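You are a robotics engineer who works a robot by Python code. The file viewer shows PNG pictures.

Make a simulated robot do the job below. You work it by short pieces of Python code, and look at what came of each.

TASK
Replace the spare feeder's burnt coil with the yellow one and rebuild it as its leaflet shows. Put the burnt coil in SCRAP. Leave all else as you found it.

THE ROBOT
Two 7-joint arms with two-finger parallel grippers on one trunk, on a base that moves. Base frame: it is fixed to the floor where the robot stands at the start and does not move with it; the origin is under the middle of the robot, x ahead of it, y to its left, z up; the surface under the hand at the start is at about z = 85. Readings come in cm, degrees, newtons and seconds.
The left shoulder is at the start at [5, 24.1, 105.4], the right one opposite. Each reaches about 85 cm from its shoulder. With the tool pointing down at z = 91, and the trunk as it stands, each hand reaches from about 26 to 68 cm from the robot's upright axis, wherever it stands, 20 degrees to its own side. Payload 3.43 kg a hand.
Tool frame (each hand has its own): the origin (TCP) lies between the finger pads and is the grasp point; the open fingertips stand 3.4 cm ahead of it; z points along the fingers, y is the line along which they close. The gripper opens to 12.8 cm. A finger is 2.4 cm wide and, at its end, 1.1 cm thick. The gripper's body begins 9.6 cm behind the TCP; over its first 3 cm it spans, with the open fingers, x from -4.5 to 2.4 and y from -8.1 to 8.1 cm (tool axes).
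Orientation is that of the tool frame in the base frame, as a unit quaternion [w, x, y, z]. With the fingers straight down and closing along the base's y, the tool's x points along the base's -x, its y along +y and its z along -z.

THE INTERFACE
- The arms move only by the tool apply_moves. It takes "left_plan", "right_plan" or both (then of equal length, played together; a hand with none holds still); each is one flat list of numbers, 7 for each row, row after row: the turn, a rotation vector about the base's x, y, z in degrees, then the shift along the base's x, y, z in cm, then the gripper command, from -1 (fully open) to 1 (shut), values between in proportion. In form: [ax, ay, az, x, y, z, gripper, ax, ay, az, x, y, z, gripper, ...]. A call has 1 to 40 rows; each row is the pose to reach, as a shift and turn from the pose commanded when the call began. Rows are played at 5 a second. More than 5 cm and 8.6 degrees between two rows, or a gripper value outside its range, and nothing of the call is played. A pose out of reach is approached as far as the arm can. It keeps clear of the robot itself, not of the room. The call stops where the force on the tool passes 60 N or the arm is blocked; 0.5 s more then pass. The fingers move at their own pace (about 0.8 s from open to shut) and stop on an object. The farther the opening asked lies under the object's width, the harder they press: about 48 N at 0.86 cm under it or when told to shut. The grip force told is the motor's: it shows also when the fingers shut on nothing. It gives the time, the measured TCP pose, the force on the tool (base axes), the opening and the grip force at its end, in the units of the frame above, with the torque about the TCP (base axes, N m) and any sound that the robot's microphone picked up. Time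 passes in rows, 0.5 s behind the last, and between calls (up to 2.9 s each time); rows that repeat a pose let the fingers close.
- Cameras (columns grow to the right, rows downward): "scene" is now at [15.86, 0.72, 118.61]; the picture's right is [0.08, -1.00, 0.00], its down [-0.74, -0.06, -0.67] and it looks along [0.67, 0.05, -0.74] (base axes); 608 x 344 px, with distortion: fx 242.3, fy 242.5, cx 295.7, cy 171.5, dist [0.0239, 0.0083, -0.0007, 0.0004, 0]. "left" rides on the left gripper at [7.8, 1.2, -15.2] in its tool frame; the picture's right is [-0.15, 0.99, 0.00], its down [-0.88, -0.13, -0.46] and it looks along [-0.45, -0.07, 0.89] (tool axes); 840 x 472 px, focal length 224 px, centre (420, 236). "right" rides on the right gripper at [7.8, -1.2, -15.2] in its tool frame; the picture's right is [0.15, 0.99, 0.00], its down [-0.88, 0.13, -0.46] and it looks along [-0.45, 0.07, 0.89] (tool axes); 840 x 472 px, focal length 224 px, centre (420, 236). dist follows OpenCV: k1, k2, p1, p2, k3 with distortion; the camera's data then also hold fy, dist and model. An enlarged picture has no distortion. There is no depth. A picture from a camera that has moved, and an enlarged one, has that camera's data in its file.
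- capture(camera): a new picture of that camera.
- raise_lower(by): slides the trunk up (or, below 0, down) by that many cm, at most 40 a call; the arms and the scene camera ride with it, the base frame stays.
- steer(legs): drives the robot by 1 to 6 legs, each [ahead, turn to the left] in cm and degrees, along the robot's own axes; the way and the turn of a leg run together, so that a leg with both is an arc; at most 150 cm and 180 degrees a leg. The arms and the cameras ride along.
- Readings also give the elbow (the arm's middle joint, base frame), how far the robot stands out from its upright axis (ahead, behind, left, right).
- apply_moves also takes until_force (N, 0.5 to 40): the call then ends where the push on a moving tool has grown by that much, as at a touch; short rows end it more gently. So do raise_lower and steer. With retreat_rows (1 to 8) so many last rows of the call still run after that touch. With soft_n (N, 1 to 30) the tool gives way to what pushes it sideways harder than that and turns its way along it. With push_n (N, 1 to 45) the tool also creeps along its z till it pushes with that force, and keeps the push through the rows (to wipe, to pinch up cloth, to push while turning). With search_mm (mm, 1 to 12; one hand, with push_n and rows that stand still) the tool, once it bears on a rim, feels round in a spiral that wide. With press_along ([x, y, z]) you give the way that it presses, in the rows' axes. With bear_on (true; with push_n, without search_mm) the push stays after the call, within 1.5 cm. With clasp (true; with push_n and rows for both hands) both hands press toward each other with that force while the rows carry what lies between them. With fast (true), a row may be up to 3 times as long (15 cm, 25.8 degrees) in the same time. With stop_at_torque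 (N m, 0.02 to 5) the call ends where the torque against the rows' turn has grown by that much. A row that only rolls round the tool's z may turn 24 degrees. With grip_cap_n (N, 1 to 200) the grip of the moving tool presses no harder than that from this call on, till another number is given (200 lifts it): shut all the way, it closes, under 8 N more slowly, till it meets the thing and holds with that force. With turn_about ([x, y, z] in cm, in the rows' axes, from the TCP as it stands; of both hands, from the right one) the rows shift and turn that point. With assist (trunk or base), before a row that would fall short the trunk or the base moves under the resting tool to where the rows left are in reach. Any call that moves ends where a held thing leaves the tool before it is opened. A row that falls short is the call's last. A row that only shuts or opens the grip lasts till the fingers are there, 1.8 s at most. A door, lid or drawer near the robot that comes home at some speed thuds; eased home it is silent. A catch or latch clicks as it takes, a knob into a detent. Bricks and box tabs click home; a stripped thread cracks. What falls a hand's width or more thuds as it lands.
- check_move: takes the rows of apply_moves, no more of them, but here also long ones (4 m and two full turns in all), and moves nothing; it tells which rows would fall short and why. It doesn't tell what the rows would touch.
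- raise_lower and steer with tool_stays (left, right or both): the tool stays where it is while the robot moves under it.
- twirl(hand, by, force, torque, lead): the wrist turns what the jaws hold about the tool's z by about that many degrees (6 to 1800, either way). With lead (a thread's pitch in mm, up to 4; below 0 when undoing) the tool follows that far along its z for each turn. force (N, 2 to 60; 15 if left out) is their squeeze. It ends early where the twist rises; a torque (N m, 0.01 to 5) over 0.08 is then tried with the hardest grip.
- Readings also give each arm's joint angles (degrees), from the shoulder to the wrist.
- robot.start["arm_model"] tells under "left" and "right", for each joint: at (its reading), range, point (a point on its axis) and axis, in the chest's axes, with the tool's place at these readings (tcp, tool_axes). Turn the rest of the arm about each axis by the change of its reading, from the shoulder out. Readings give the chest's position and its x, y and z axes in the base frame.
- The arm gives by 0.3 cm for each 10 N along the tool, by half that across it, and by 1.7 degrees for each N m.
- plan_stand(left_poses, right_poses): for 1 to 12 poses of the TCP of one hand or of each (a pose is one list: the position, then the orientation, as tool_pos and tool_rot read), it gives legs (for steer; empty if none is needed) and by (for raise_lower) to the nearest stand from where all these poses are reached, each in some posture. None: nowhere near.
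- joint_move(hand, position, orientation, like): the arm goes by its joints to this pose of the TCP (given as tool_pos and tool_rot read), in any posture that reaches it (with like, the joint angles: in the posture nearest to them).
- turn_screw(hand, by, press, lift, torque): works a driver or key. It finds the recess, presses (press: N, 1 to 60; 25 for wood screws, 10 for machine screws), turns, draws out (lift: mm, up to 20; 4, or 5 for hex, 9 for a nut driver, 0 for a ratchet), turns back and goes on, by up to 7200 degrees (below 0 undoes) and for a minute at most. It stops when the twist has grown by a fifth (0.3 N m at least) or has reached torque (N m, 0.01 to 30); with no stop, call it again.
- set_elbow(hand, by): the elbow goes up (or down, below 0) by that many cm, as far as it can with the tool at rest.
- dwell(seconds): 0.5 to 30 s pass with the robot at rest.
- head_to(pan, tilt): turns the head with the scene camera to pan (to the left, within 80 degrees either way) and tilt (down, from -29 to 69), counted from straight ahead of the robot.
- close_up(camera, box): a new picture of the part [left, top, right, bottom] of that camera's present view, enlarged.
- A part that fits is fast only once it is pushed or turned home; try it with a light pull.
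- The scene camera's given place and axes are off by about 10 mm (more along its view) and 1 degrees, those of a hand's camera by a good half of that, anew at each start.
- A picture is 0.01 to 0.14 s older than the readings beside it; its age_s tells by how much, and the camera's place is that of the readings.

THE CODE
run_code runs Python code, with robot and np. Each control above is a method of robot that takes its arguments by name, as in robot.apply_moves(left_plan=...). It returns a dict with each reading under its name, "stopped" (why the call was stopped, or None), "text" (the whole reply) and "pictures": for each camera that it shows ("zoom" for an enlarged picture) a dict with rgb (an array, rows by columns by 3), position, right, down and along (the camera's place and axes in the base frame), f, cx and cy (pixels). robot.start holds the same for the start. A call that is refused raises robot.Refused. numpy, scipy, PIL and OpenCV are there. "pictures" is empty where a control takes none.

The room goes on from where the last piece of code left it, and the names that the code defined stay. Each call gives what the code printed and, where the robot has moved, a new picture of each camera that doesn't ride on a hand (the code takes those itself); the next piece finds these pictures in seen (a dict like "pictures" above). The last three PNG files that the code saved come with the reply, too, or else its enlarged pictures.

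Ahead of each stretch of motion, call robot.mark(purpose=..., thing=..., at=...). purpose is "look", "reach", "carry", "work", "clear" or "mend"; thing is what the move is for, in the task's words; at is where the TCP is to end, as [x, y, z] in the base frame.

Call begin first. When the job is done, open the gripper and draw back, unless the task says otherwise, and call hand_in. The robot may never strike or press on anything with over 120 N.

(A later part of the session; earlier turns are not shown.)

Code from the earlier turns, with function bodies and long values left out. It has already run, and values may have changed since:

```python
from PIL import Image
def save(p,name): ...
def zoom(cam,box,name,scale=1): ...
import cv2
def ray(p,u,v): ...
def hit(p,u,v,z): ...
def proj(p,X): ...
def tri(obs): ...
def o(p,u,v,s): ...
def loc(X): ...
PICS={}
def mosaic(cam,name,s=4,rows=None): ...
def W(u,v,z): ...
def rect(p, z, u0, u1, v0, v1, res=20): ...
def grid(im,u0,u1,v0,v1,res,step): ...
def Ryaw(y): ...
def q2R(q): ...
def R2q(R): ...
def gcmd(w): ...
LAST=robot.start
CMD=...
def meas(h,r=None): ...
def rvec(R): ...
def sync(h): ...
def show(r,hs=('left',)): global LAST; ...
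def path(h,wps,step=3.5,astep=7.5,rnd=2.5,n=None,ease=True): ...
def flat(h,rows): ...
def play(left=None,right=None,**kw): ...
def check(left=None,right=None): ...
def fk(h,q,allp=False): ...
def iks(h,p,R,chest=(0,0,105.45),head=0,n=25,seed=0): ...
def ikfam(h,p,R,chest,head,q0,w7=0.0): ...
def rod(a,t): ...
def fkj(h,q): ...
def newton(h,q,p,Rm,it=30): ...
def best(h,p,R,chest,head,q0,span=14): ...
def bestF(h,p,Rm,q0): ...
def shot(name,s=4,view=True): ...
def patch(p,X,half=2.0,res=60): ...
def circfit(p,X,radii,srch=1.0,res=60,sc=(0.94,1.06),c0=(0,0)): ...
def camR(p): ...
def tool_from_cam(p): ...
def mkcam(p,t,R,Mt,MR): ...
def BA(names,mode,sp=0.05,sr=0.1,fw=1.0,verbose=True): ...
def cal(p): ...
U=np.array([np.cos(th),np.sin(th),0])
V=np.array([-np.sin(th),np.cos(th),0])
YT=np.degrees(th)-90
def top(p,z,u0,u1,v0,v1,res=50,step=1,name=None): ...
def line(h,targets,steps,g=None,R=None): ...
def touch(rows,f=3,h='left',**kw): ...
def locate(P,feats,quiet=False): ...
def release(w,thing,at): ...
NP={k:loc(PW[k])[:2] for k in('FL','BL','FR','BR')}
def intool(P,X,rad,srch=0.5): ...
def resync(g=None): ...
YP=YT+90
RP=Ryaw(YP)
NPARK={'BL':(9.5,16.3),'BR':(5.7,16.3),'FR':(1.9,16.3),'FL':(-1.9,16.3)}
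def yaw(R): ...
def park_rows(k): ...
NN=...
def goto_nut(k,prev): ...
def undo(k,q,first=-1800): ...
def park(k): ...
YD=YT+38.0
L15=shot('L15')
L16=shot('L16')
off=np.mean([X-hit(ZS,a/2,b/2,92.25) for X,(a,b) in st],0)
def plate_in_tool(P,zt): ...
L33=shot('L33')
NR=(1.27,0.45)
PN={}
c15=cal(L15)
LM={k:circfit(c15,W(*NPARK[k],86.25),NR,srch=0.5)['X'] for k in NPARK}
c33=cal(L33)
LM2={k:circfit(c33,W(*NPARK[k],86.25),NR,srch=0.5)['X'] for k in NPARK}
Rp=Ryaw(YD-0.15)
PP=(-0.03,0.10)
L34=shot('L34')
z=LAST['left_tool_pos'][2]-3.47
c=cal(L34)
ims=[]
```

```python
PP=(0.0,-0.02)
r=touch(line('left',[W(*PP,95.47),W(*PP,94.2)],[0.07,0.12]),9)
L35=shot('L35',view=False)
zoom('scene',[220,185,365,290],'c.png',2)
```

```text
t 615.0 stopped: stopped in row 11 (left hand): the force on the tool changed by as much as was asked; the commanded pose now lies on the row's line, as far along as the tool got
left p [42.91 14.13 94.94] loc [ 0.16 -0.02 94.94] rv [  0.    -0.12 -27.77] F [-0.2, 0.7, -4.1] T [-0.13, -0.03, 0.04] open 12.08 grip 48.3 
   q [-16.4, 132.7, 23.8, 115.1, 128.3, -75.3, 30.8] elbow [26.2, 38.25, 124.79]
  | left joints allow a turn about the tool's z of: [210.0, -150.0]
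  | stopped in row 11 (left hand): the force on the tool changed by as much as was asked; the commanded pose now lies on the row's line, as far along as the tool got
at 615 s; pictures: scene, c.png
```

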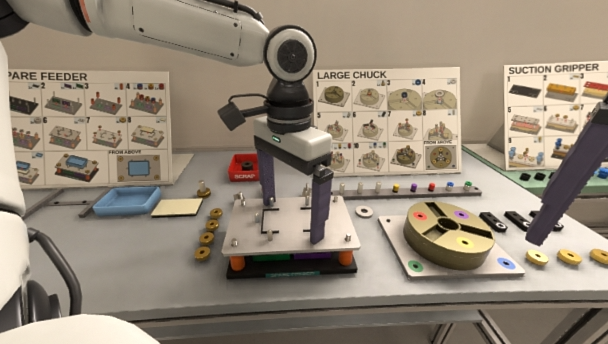

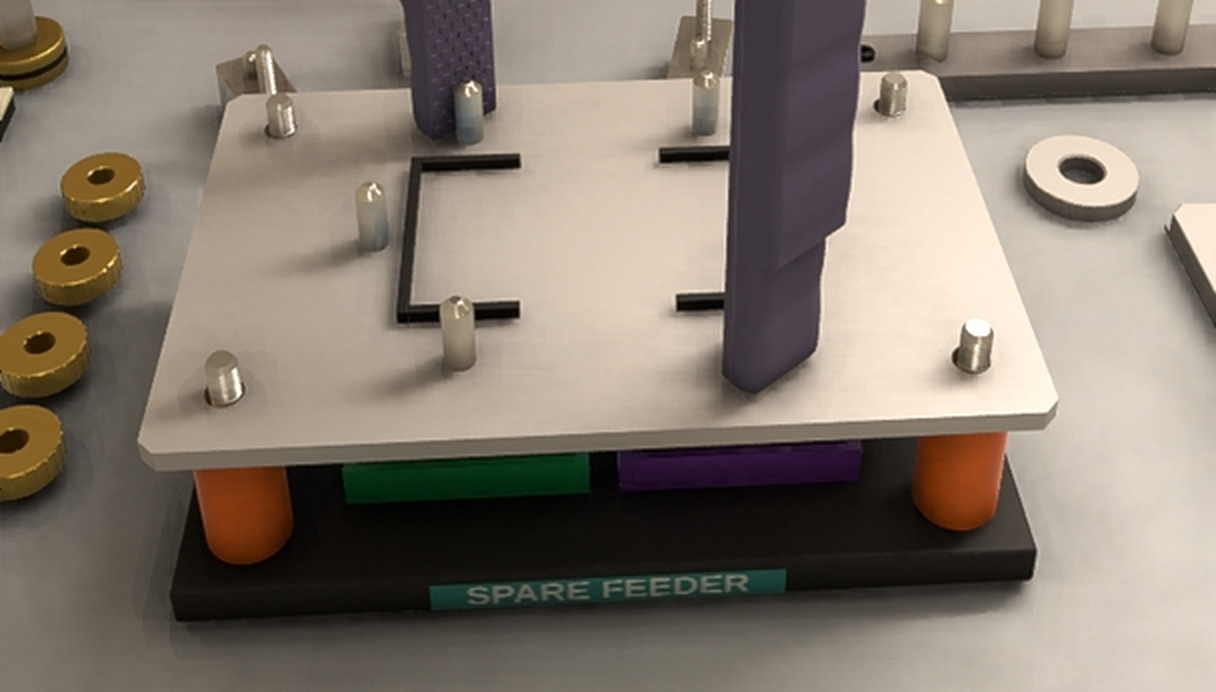

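```python
robot.mark(purpose='clear',thing="the spare feeder's top plate",at=list(W(0,0,98.5)))
p=CMD['left']['p']-[0,0,0.08]
r=play(left=[(p,Rp,CMD['left']['g']),(p,Rp,-1)])
L36=shot('L36',view=False)
zoom('scene',[220,185,365,290],'c.png',2)
PN['FL']=W(-1.8,16.2,86.25)
def fetch_nut(k,first=False):
    u,v=loc(PN[k])[:2]; p=CMD['left']['p']; y0=yaw(CMD['left']['R']); y0=y0-360 if y0>130 else y0
    robot.mark(purpose='reach',thing=NN[k],at=list(W(u,v,88.65)))
    l=loc(p); fr=0.75 if l[1]<1 else 0.55
    wp=[(W(l[0],l[1],98.6),Ryaw(y0+(0 if first else np.clip(YP-y0,-6,6))),None),(W(u,v,98.4),Ryaw(y0+(YP-y0)*fr),gcmd(4.2) if first else None),(W(u,v,92),Ryaw(y0+(YP-y0)*0.97),None),(W(u,v,88.68),RP,None)]
    rows=path('left',wp,rnd=1.5,astep=8.2,step=3.3); rows+=[rows[-1]]
    c=check(left=rows); assert 'every row' in c['text']
    r=play(left=rows)
    P=shot('p'+k)
    f,q=intool(P,W(u,v,86.25),NR); print(loc(f['X']),f['r'],'in tool',q)
    Image.fromarray(f['vis']).resize((480,480)).save('b.png')
    return q
q=fetch_nut('FL',True)
```

```text
t 615.8 stopped: None
left p [42.72 14.04 94.75] loc [-0.05 -0.03 94.75] rv [  0.    -0.12 -27.77] F [-0.9, -0.1, -0.3] T [-0.03, 0.0, 0.02] open 12.8 grip 0.0 
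   q [-16.4, 132.7, 23.8, 115.3, 128.3, -75.1, 30.9] elbow [26.2, 38.25, 124.79]
  | left joints allow a turn about the tool's z of: [210.0, -150.0]
12 rows: every row is in reach
t 618.4 stopped: None
left p [34.63 28.1  88.63] loc [-1.68 16.11 88.63] rv [ 0.23  0.12 24.01] F [-0.7, -0.5, -0.1] T [-0.01, 0.0, -0.02] open 4.18 grip 0.1 
   q [35.0, 122.8, -32.5, 136.1, 113.7, -76.3, 71.7] elbow [13.73, 48.4, 118.72]
  | left joints allow a turn about the tool's z of: [250.0, -110.0]
[-1.71 16.15 86.25] [1.27 0.46] in tool [0.02 0.03 2.38]
at 618 s; pictures: scene, c.png, a.png, b.png
```

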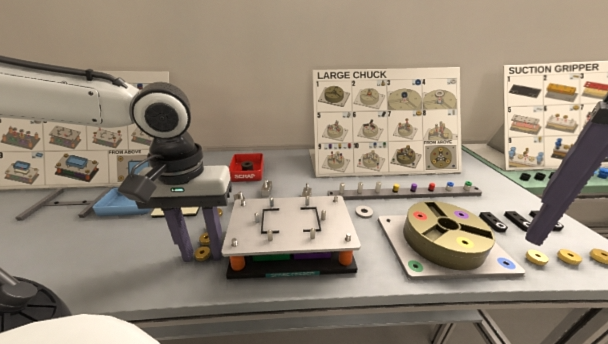

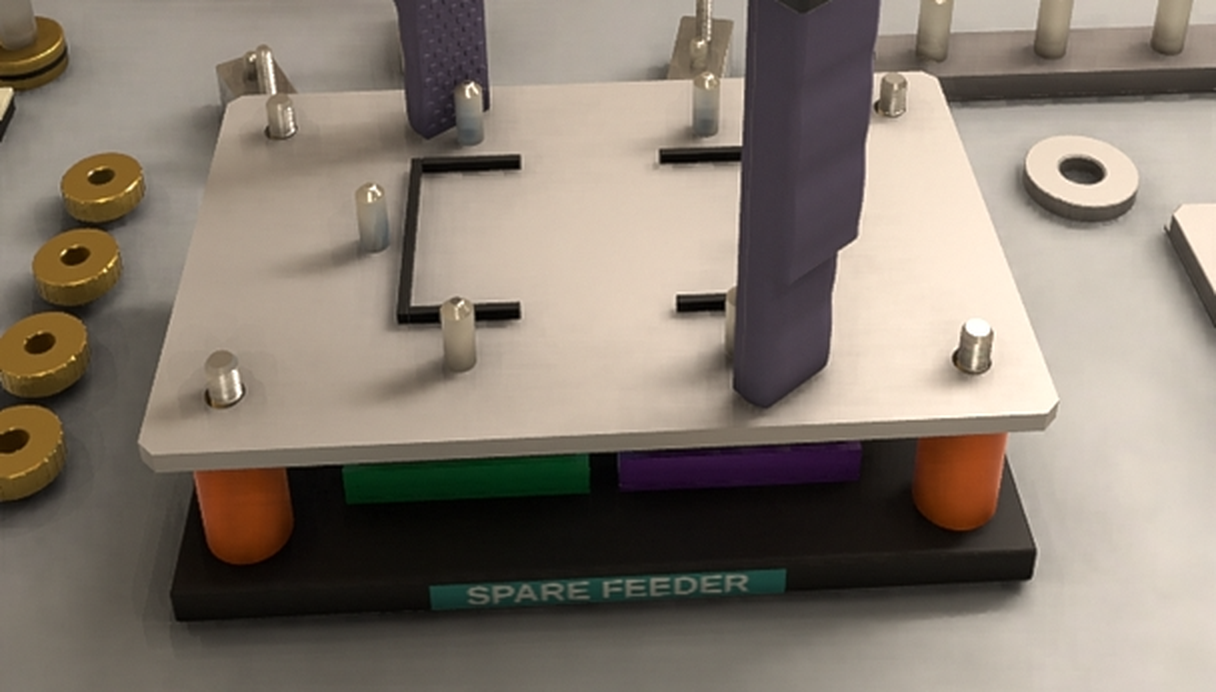

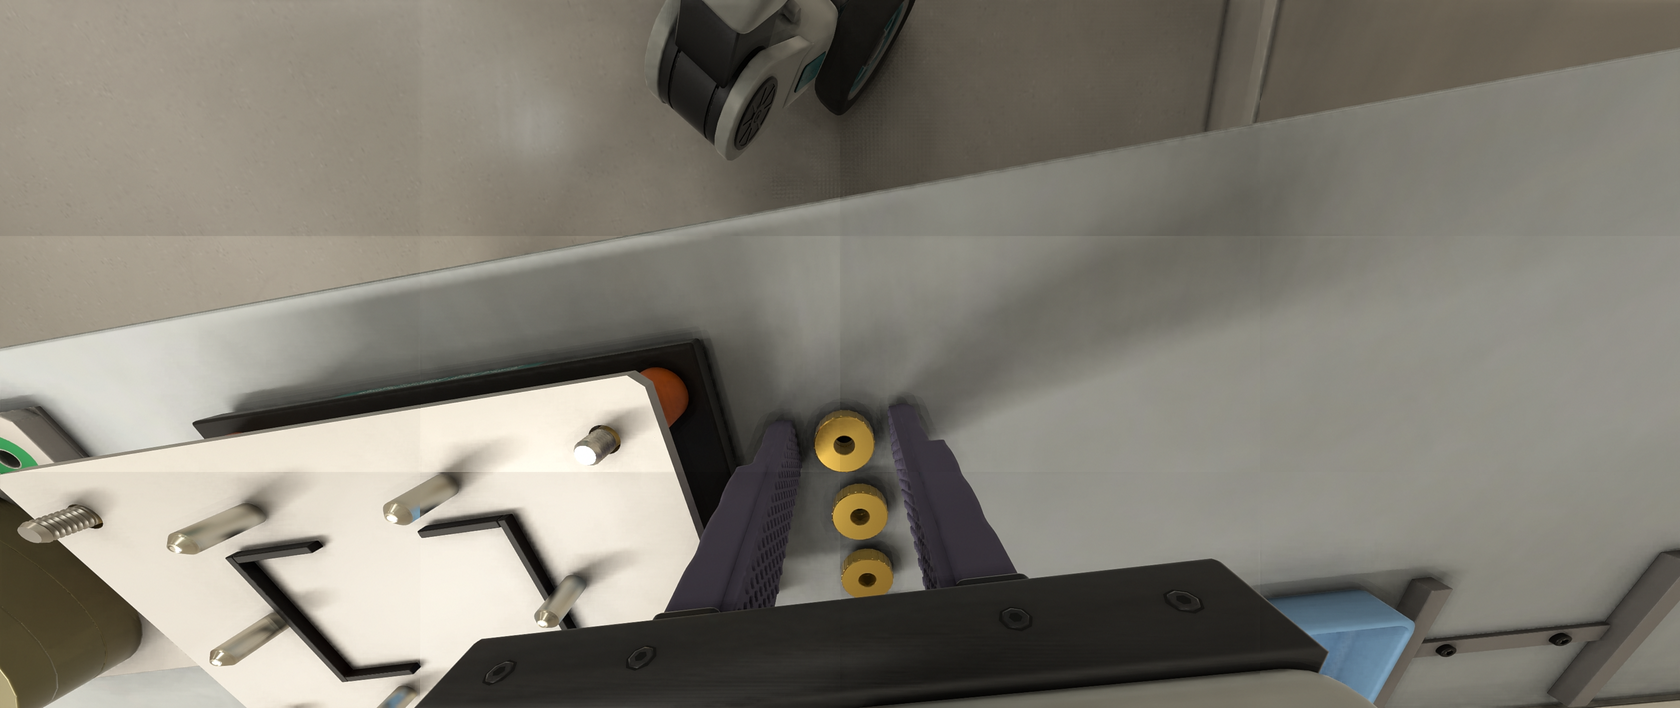

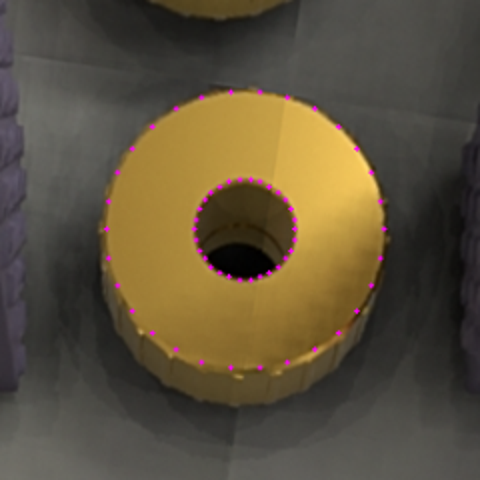

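```python
NZ={}
def bring_nut(k,q):
    p=CMD['left']['p']+RP.apply([q[0]*0.8,q[1]*0.8,0])
    r=play(left=[(p,RP,gcmd(2.1))]); assert 2.3<r['left_opening']<2.7
    NZ[k]=r['left_tool_pos'][2]-86.25
    u,v=NP[k]; l=loc(p)
    robot.mark(purpose='carry',thing=NN[k],at=list(W(u,v,95.5)))
    rows=path('left',[(W(l[0],l[1],98.7),None,None),(W(u,v,98.7),None,None),(W(u,v,96.45),None,None)],rnd=1.5,step=3.3); rows+=[rows[-1]]
    c=check(left=rows); assert 'every row' in c['text']
    r=play(left=rows)
    P=shot('h'+k)
    f,q=intool(P,W(u,v,LAST['left_tool_pos'][2]-NZ[k]),NR); print('nut',loc(f['X']),f['r'],'in tool',q)
    top(cal(P),93.2,-7.5,7.5,-11.5,11.5,55,name='b.png')
    return P,f
P,f=bring_nut('FL',q)
top(cal(L36),93.2,-7.5,7.5,-11.5,11.5,55,name='c.png');
```

```text
t 619.4 stopped: None
left p [34.63 28.1  88.63] loc [-1.68 16.11 88.63] rv [ 0.12  0.12 24.01] F [-0.1, -0.2, 0.2] T [0.03, 0.02, 0.02] open 2.53 grip 20.7 
   q [35.1, 122.8, -32.6, 136.1, 113.7, -76.2, 71.7] elbow [13.73, 48.4, 118.72]
  | left joints allow a turn about the tool's z of: [250.0, -110.0]
9 rows: every row is in reach
t 621.6 stopped: None
left p [34.27 20.5  96.36] loc [-5.12  9.32 96.36] rv [ 0.12  0.12 24.01] F [0.3, 0.7, -0.3] T [0.03, 0.03, 0.02] open 2.53 grip 20.1 
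   q [15.1, 128.3, 3.2, 131.7, 131.3, -80.3, 80.9] elbow [16.9, 44.41, 124.11]
  | left joints allow a turn about the tool's z of: [270.0, -100.0]
nut [-5.14  9.31 93.98] [1.27 0.47] in tool [ 0.02 -0.02  2.38]
at 622 s; pictures: scene, a.png, b.png, c.png
```

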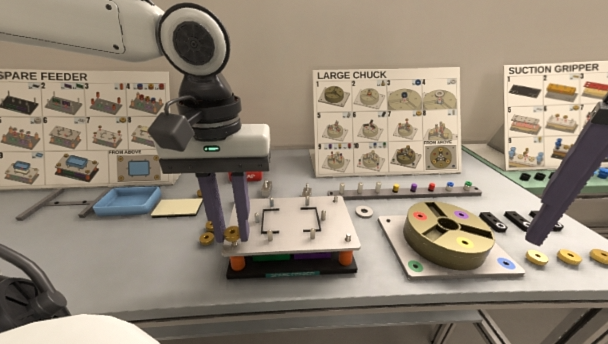

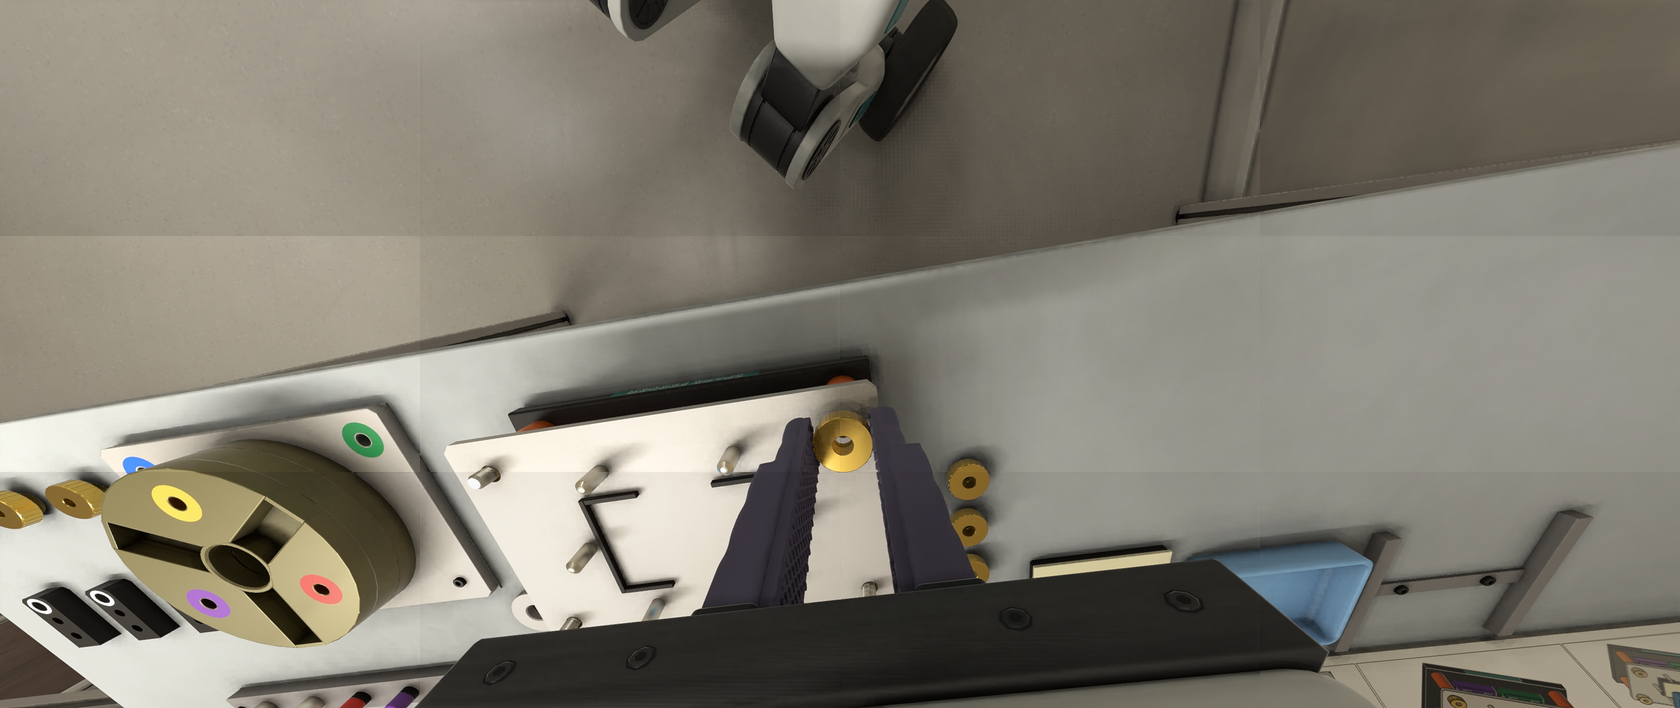

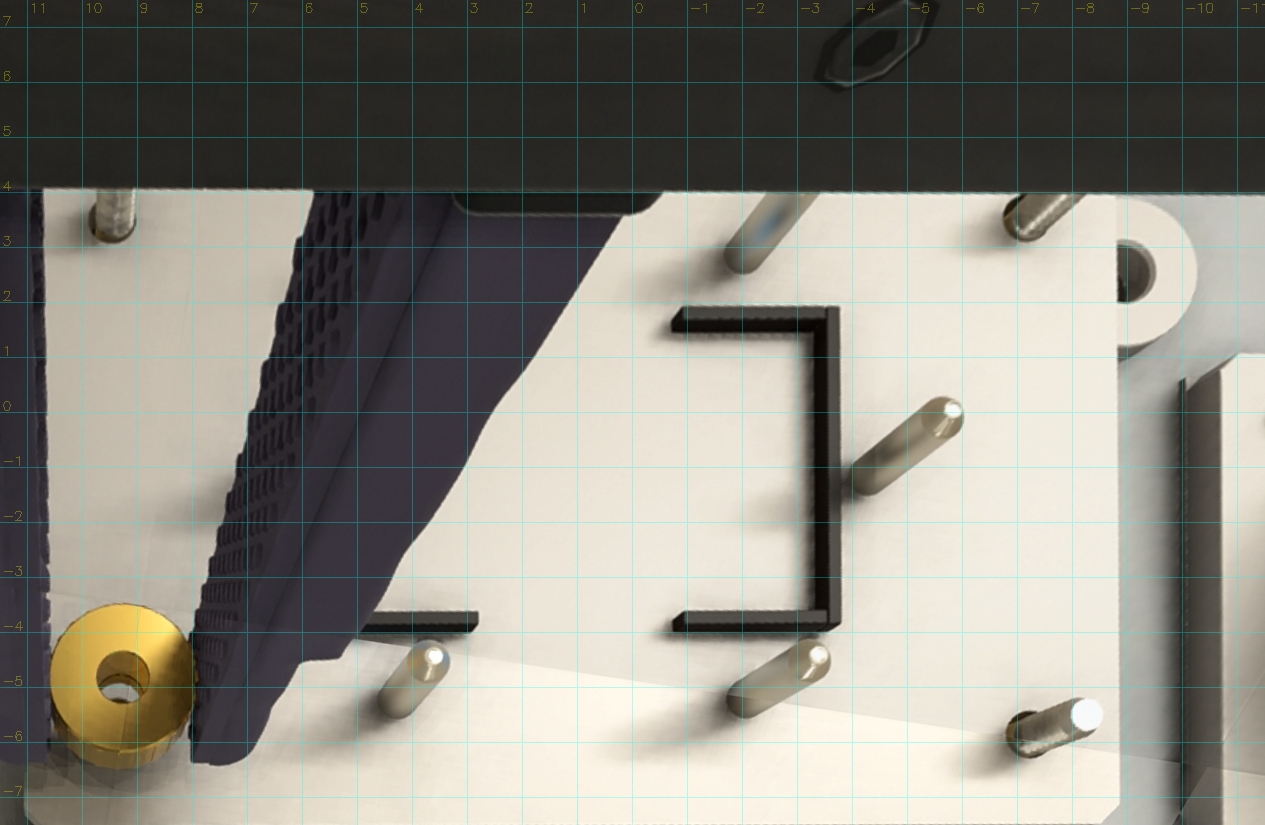

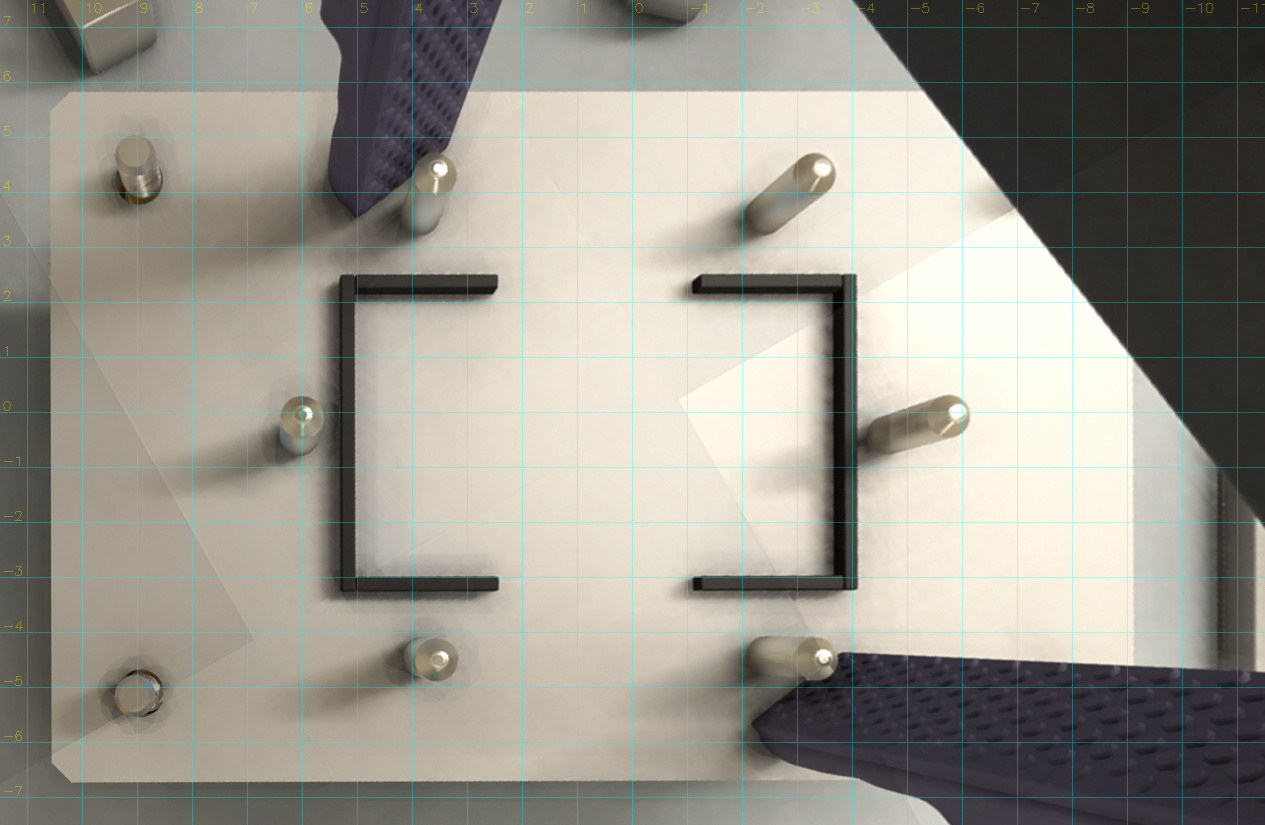

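```python
def seat_nut(k,d):
    p=CMD['left']['p']+d[0]*U+d[1]*V
    r=touch(line('left',[[p[0],p[1],96.25],[p[0],p[1],95.0]],[0.2,0.09]),3.5)
    print('nut top z',r['left_tool_pos'][2]-NZ[k])
    zoom('left',[392,195,452,245],'a.png',1)
    Sn=robot.capture(camera='scene')['pictures']['scene']; q=proj(Sn,W(*NP[k],92.5)-off)
    zoom('scene',[q[0]-35,q[1]-20,q[0]+35,q[1]+20],'b.png',1.5)
seat_nut('FL',(-0.03,0.0))
```

```text
t 624.6 stopped: stopped in row 12 (left hand): the force on the tool changed by as much as was asked; the commanded pose now lies on the row's line, as far along as the tool got
left p [34.29 20.38 95.41] loc [-5.15  9.2  95.41] rv [ 0.12  0.12 24.01] F [0.8, 0.6, 0.6] T [0.0, -0.01, 0.04] open 2.53 grip 20.2 
   q [14.5, 127.9, 2.4, 132.7, 129.9, -78.9, 81.5] elbow [17.24, 44.57, 123.61]
  | left joints allow a turn about the tool's z of: [270.0, -100.0]
  | stopped in row 12 (left hand): the force on the tool changed by as much as was asked; the commanded pose now lies on the row's line, as far along as the tool got
nut top z 93.03
at 625 s; pictures: scene, a.png, b.png
```

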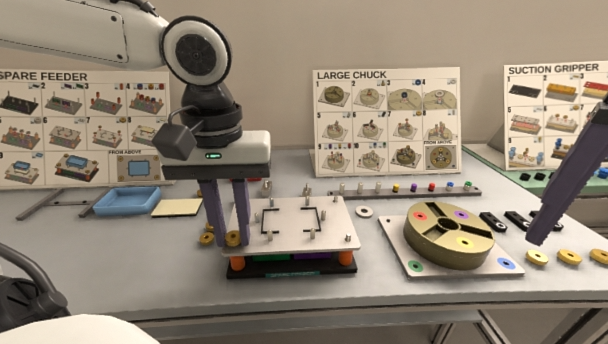

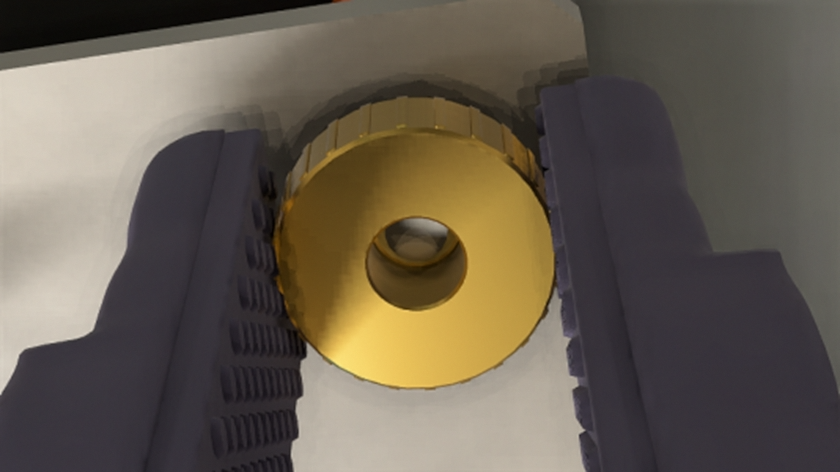

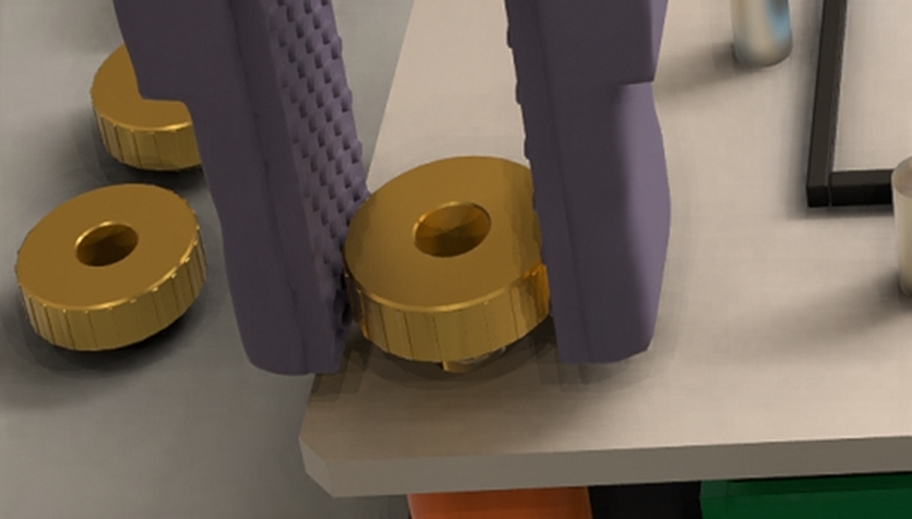

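```python
k='FL'
robot.mark(purpose='work',thing=NN[k],at=list(W(*NP[k],94.9)))
r=robot.twirl(hand='left',by=1800,force=20,torque=0.5,lead=1.25); show(r)
def nutview(k):
    zoom('left',[392,195,452,245],'a.png',1)
    Sn=robot.capture(camera='scene')['pictures']['scene']; q=proj(Sn,W(*NP[k],92.5)-off)
    zoom('scene',[q[0]-35,q[1]-20,q[0]+35,q[1]+20],'b.png',1.5)
nutview(k)
```

```text
t 684.6 stopped: None
left p [34.25 20.33 94.89] loc [-5.21  9.17 94.89] rv [ -0.73  -0.   133.95] F [0.0, -0.3, -0.4] T [0.01, -0.01, 0.01] open 3.89 grip 0.0 
   q [-0.7, 102.2, 28.6, 133.8, 118.2, -100.2, -153.3] elbow [23.61, 47.98, 112.13]
  | fingers rolled: 1150.0
  | strokes: 7
at 685 s; pictures: scene, a.png, b.png
```

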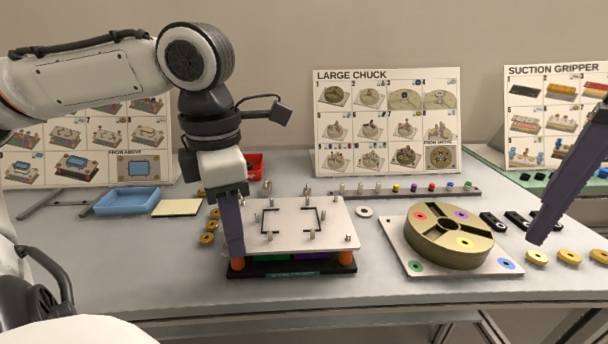

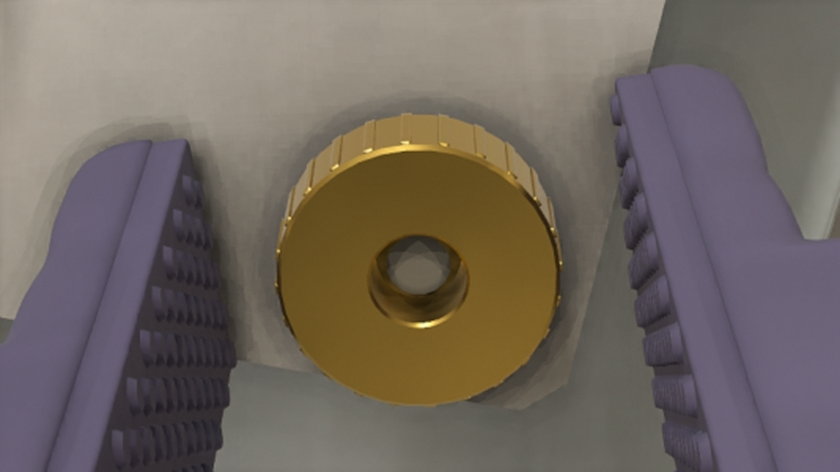

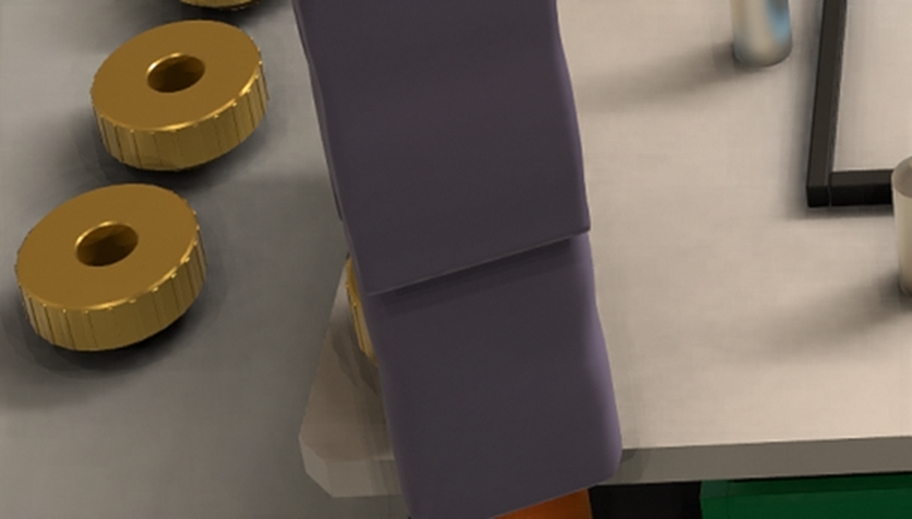

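```python
r=robot.apply_moves(left_plan=[0,0,0,0,0,0.17,gcmd(3.9)]); show(r)
r=robot.twirl(hand='left',by=900,force=20,torque=0.5,lead=1.25); show(r)
nutview(k)
```

```text
t 685.1 stopped: None
left p [34.27 20.3  95.16] loc [-5.2   9.14 95.16] rv [ -0.73  -0.   133.95] F [-0.2, -0.3, 0.3] T [0.0, 0.02, -0.01] open 3.89 grip 0.1 
   q [-0.6, 102.5, 28.8, 133.5, 118.5, -100.3, -153.4] elbow [23.79, 47.92, 112.32]
  | left joints allow a turn about the tool's z of: [20.0, -350.0]
t 719.0 stopped: the twist at the wrist rose to the torque asked for
left p [34.23 20.38 95.1 ] loc [-5.2   9.23 95.1 ] rv [ -1.12   0.16 156.82] F [-0.2, 0.3, 0.3] T [0.03, 0.0, 0.0] open 3.94 grip 0.0 
   q [2.6, 103.5, 25.1, 133.8, 118.7, -99.0, -131.2] elbow [23.25, 47.9, 112.57]
  | fingers rolled: 337.0
  | strokes: 4
  | stopped: the twist at the wrist rose to the torque asked for
at 719 s; pictures: scene, a.png, b.png
```

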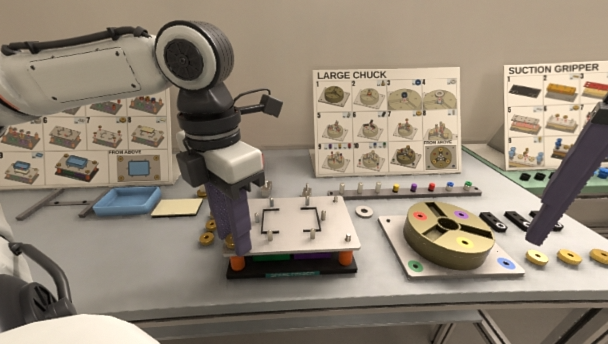

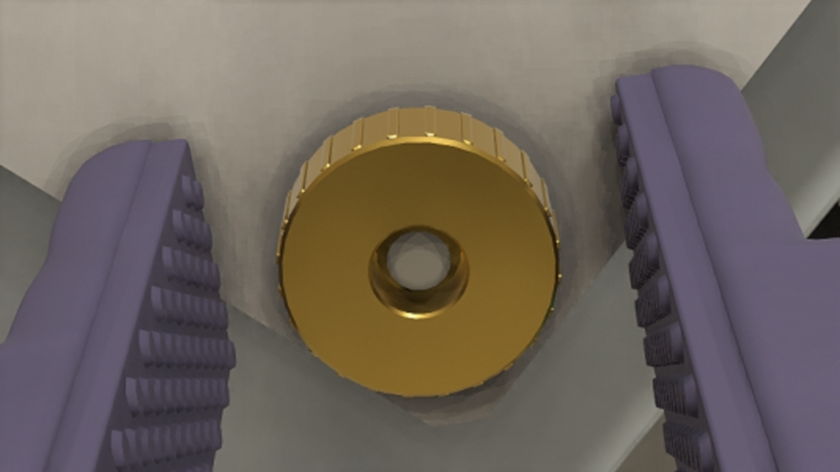

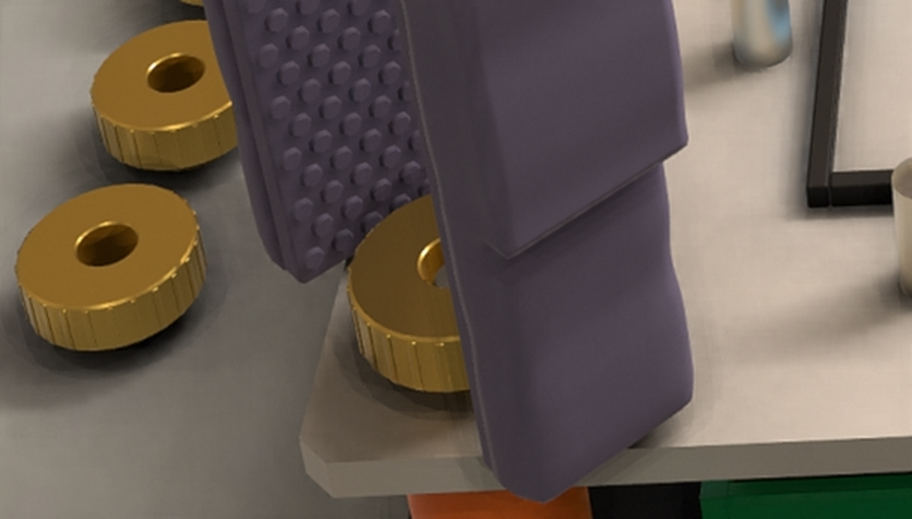

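```python
YQ=YP-180; RQ=Ryaw(YQ)
def fetch2(k,prev):
    resync(gcmd(3.92))
    u,v=loc(PN[k])[:2]; p=CMD['left']['p']; y0=yaw(CMD['left']['R']); y0=y0-360 if y0>60 else y0
    robot.mark(purpose='reach',thing=NN[k],at=list(W(u,v,88.75)))
    l=loc(p); fr=0.8 if l[1]<1 else 0.6
    wp=[(W(l[0],l[1],98.6),Ryaw(y0+np.clip(YQ-y0,-8,8)),None),(W(u,v,98.4),Ryaw(y0+(YQ-y0)*fr),None),(W(u,v,92),Ryaw(y0+(YQ-y0)*0.98),None),(W(u,v,88.78),RQ,None)]
    rows=path('left',wp,rnd=1.5,astep=8.2,step=3.3); rows+=[rows[-1]]
    c=check(left=rows); assert 'every row' in c['text']
    r=play(left=rows)
    P=shot('p'+k)
    f,q=intool(P,W(u,v,86.25),NR); print(loc(f['X']),f['r'],'in tool',q)
    Image.fromarray(f['vis']).resize((480,480)).save('b.png')
    return q
q=fetch2('BR','FL')
zoom('scene',[215,185,365,290],'c.png',2)
```

```text
11 rows: every row is in reach
t 721.4 stopped: None
left p [41.2  31.19 88.67] loc [ 5.58 16.24 88.67] rv [  -0.48    0.   -155.63] F [-0.6, -0.5, -0.1] T [0.03, -0.01, 0.03] open 3.94 grip 0.1 
   q [37.1, 109.7, -32.9, 120.7, 106.6, -87.1, -113.5] elbow [18.03, 50.15, 113.55]
  | left joints allow a turn about the tool's z of: [60.0, -310.0]
[ 5.52 16.38 86.25] [1.26 0.45] in tool [-0.04 -0.13  2.42]
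at 721 s; pictures: scene, a.png, b.png, c.png
```

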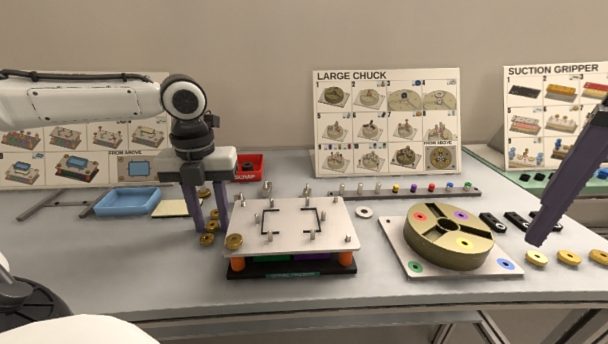

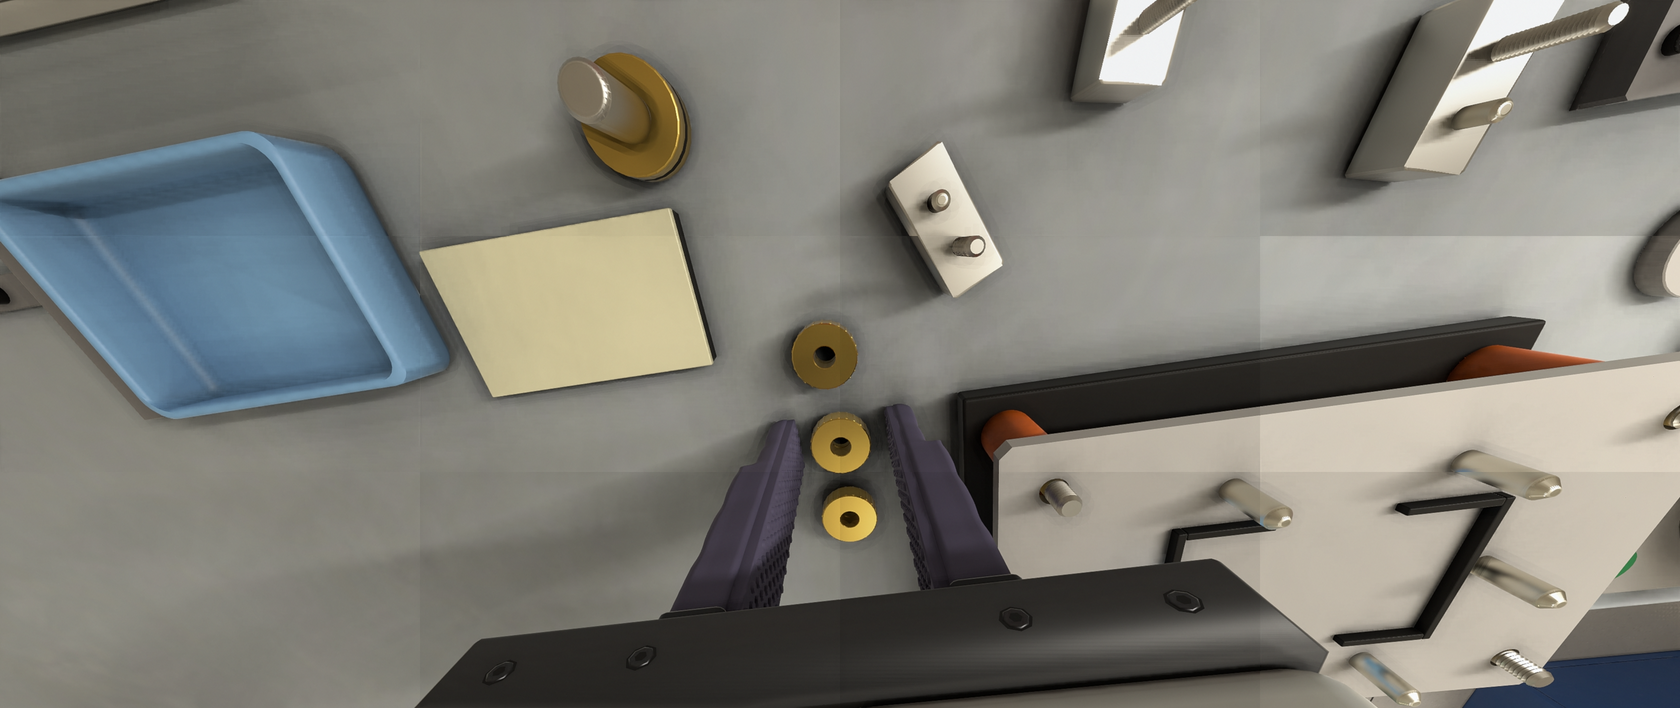

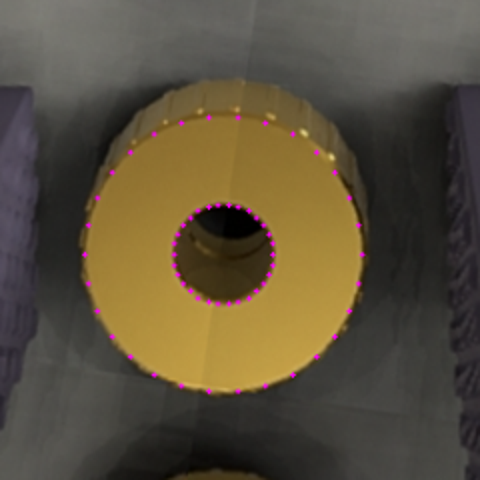

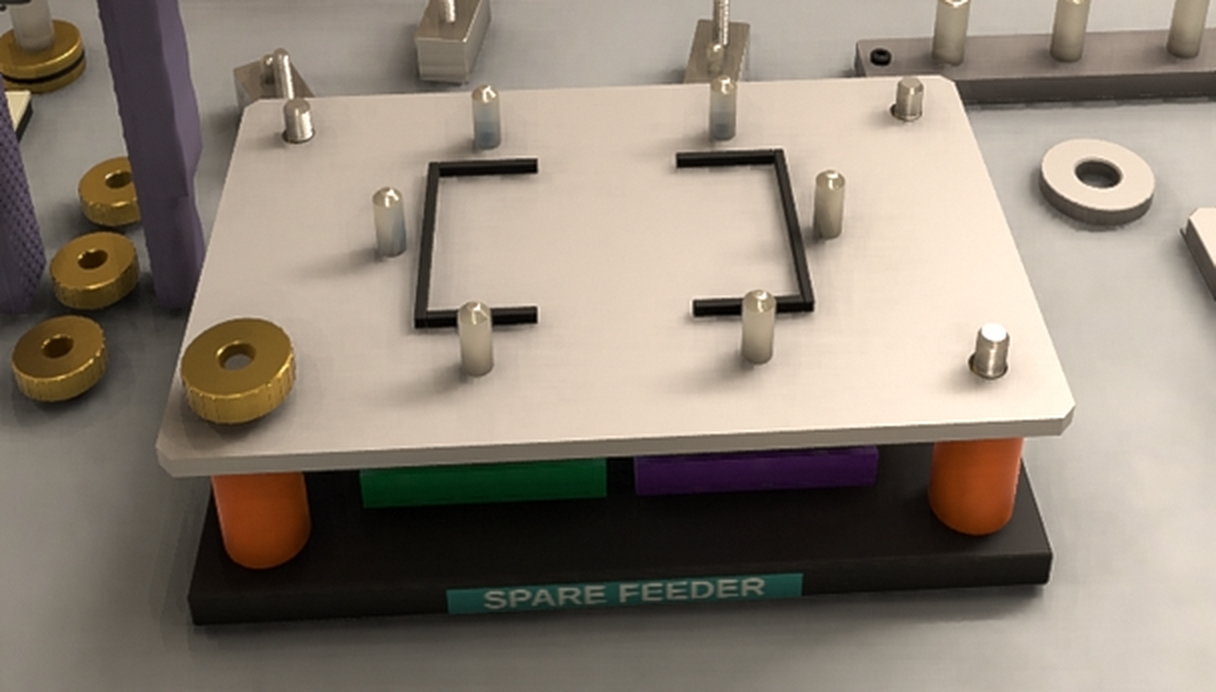

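```python
PINS=[(4.46,3.48),(4.46,-3.48),(-4.46,3.48),(-4.46,-3.48),(0,5.94),(0,-5.94)]
def pin_off(P,near=None):
    c=cal(P); out=[]; vis=[]
    for a,b in PINS:
        uv=proj(c,W(a,b,93.2))
        if not(60<uv[0]<3300 and 60<uv[1]<1180): continue
        f=circfit(c,W(a,b,93.2),(0.125,),srch=0.3,res=120,sc=(0.85,1.15)); d=loc(f['X'])[:2]-[a,b]
        print('  pin',(a,b),d,f['r']); out.append(d); vis.append(f['vis'])
    Image.fromarray(np.hstack(vis)).save('c.png')
    return np.array(out)
def bring2(k,q):
    p=CMD['left']['p']+RQ.apply([q[0]*0.8,q[1]*0.8,0])+[0,0,np.clip(88.76-LAST['left_tool_pos'][2],0,0.1)]
    r=play(left=[(p,RQ,gcmd(2.1))]); assert 2.3<r['left_opening']<2.7
    NZ[k]=r['left_tool_pos'][2]-86.25
    u,v=NP[k]; l=loc(p); Y1=YT+12
    robot.mark(purpose='carry',thing=NN[k],at=list(W(u,v,95.6)))
    rows=path('left',[(W(l[0],l[1],91.5),None,None),(W(l[0],l[1],98.8),Ryaw(YQ+(15 if v<0 else 30)),None),(W(u,v,98.8),Ryaw(Y1-6),None),(W(u,v,96.6),Ryaw(Y1),None)],rnd=1.5,step=3.3,astep=8.2); rows+=[rows[-1]]
    c=check(left=rows); assert 'every row' in c['text']
    r=play(left=rows)
    P=shot('h'+k)
    f,q=intool(P,W(u,v,LAST['left_tool_pos'][2]-NZ[k]),NR); print('nut',loc(f['X']),f['r'],'in tool',q,'off stud',loc(f['X'])[:2]-np.sign([u,v])*[5.2,9.2])
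    top(cal(P),93.2,-7.5,7.5,-11.5,11.5,55,name='b.png')
    pin_off(P)
    return P,f
P,f=bring2('BR',q)
```

```text
t 722.0 stopped: None
left p [41.37 31.23 88.9 ] loc [ 5.75 16.21 88.9 ] rv [  -0.48    0.   -155.63] F [-0.1, 0.7, 1.2] T [-0.04, 0.01, -0.02] open 2.49 grip 18.8 
   q [37.2, 109.7, -32.8, 120.7, 106.7, -87.3, -113.5] elbow [18.03, 50.15, 113.55]
  | left joints allow a turn about the tool's z of: [60.0, -310.0]
17 rows: every row is in reach
t 725.6 stopped: None
left p [51.4   7.75 96.55] loc [ 5.3  -9.32 96.55] rv [  0.     0.12 -53.85] F [0.8, -1.3, -0.3] T [0.01, 0.04, -0.02] open 2.52 grip 18.6 
   q [-38.2, 141.6, 40.8, 90.1, 128.6, -81.4, 0.7] elbow [32.88, 31.39, 123.53]
  | left joints allow a turn about the tool's z of: [180.0, -170.0]
nut [ 5.3  -9.39 93.9 ] [1.27 0.46] in tool [-0.08 -0.02  2.65] off stud [ 0.1  -0.19]
  pin (4.46, 3.48) [0.1  0.03] [0.11]
  pin (4.46, -3.48) [ 0.13 -0.1 ] [0.14]
  pin (-4.46, 3.48) [-0.01  0.01] [0.14]
  pin (-4.46, -3.48) [-0.01 -0.1 ] [0.12]
  pin (0, -5.94) [ 0.1  -0.13] [0.14]
at 726 s; pictures: scene, a.png, b.png, c.png
```

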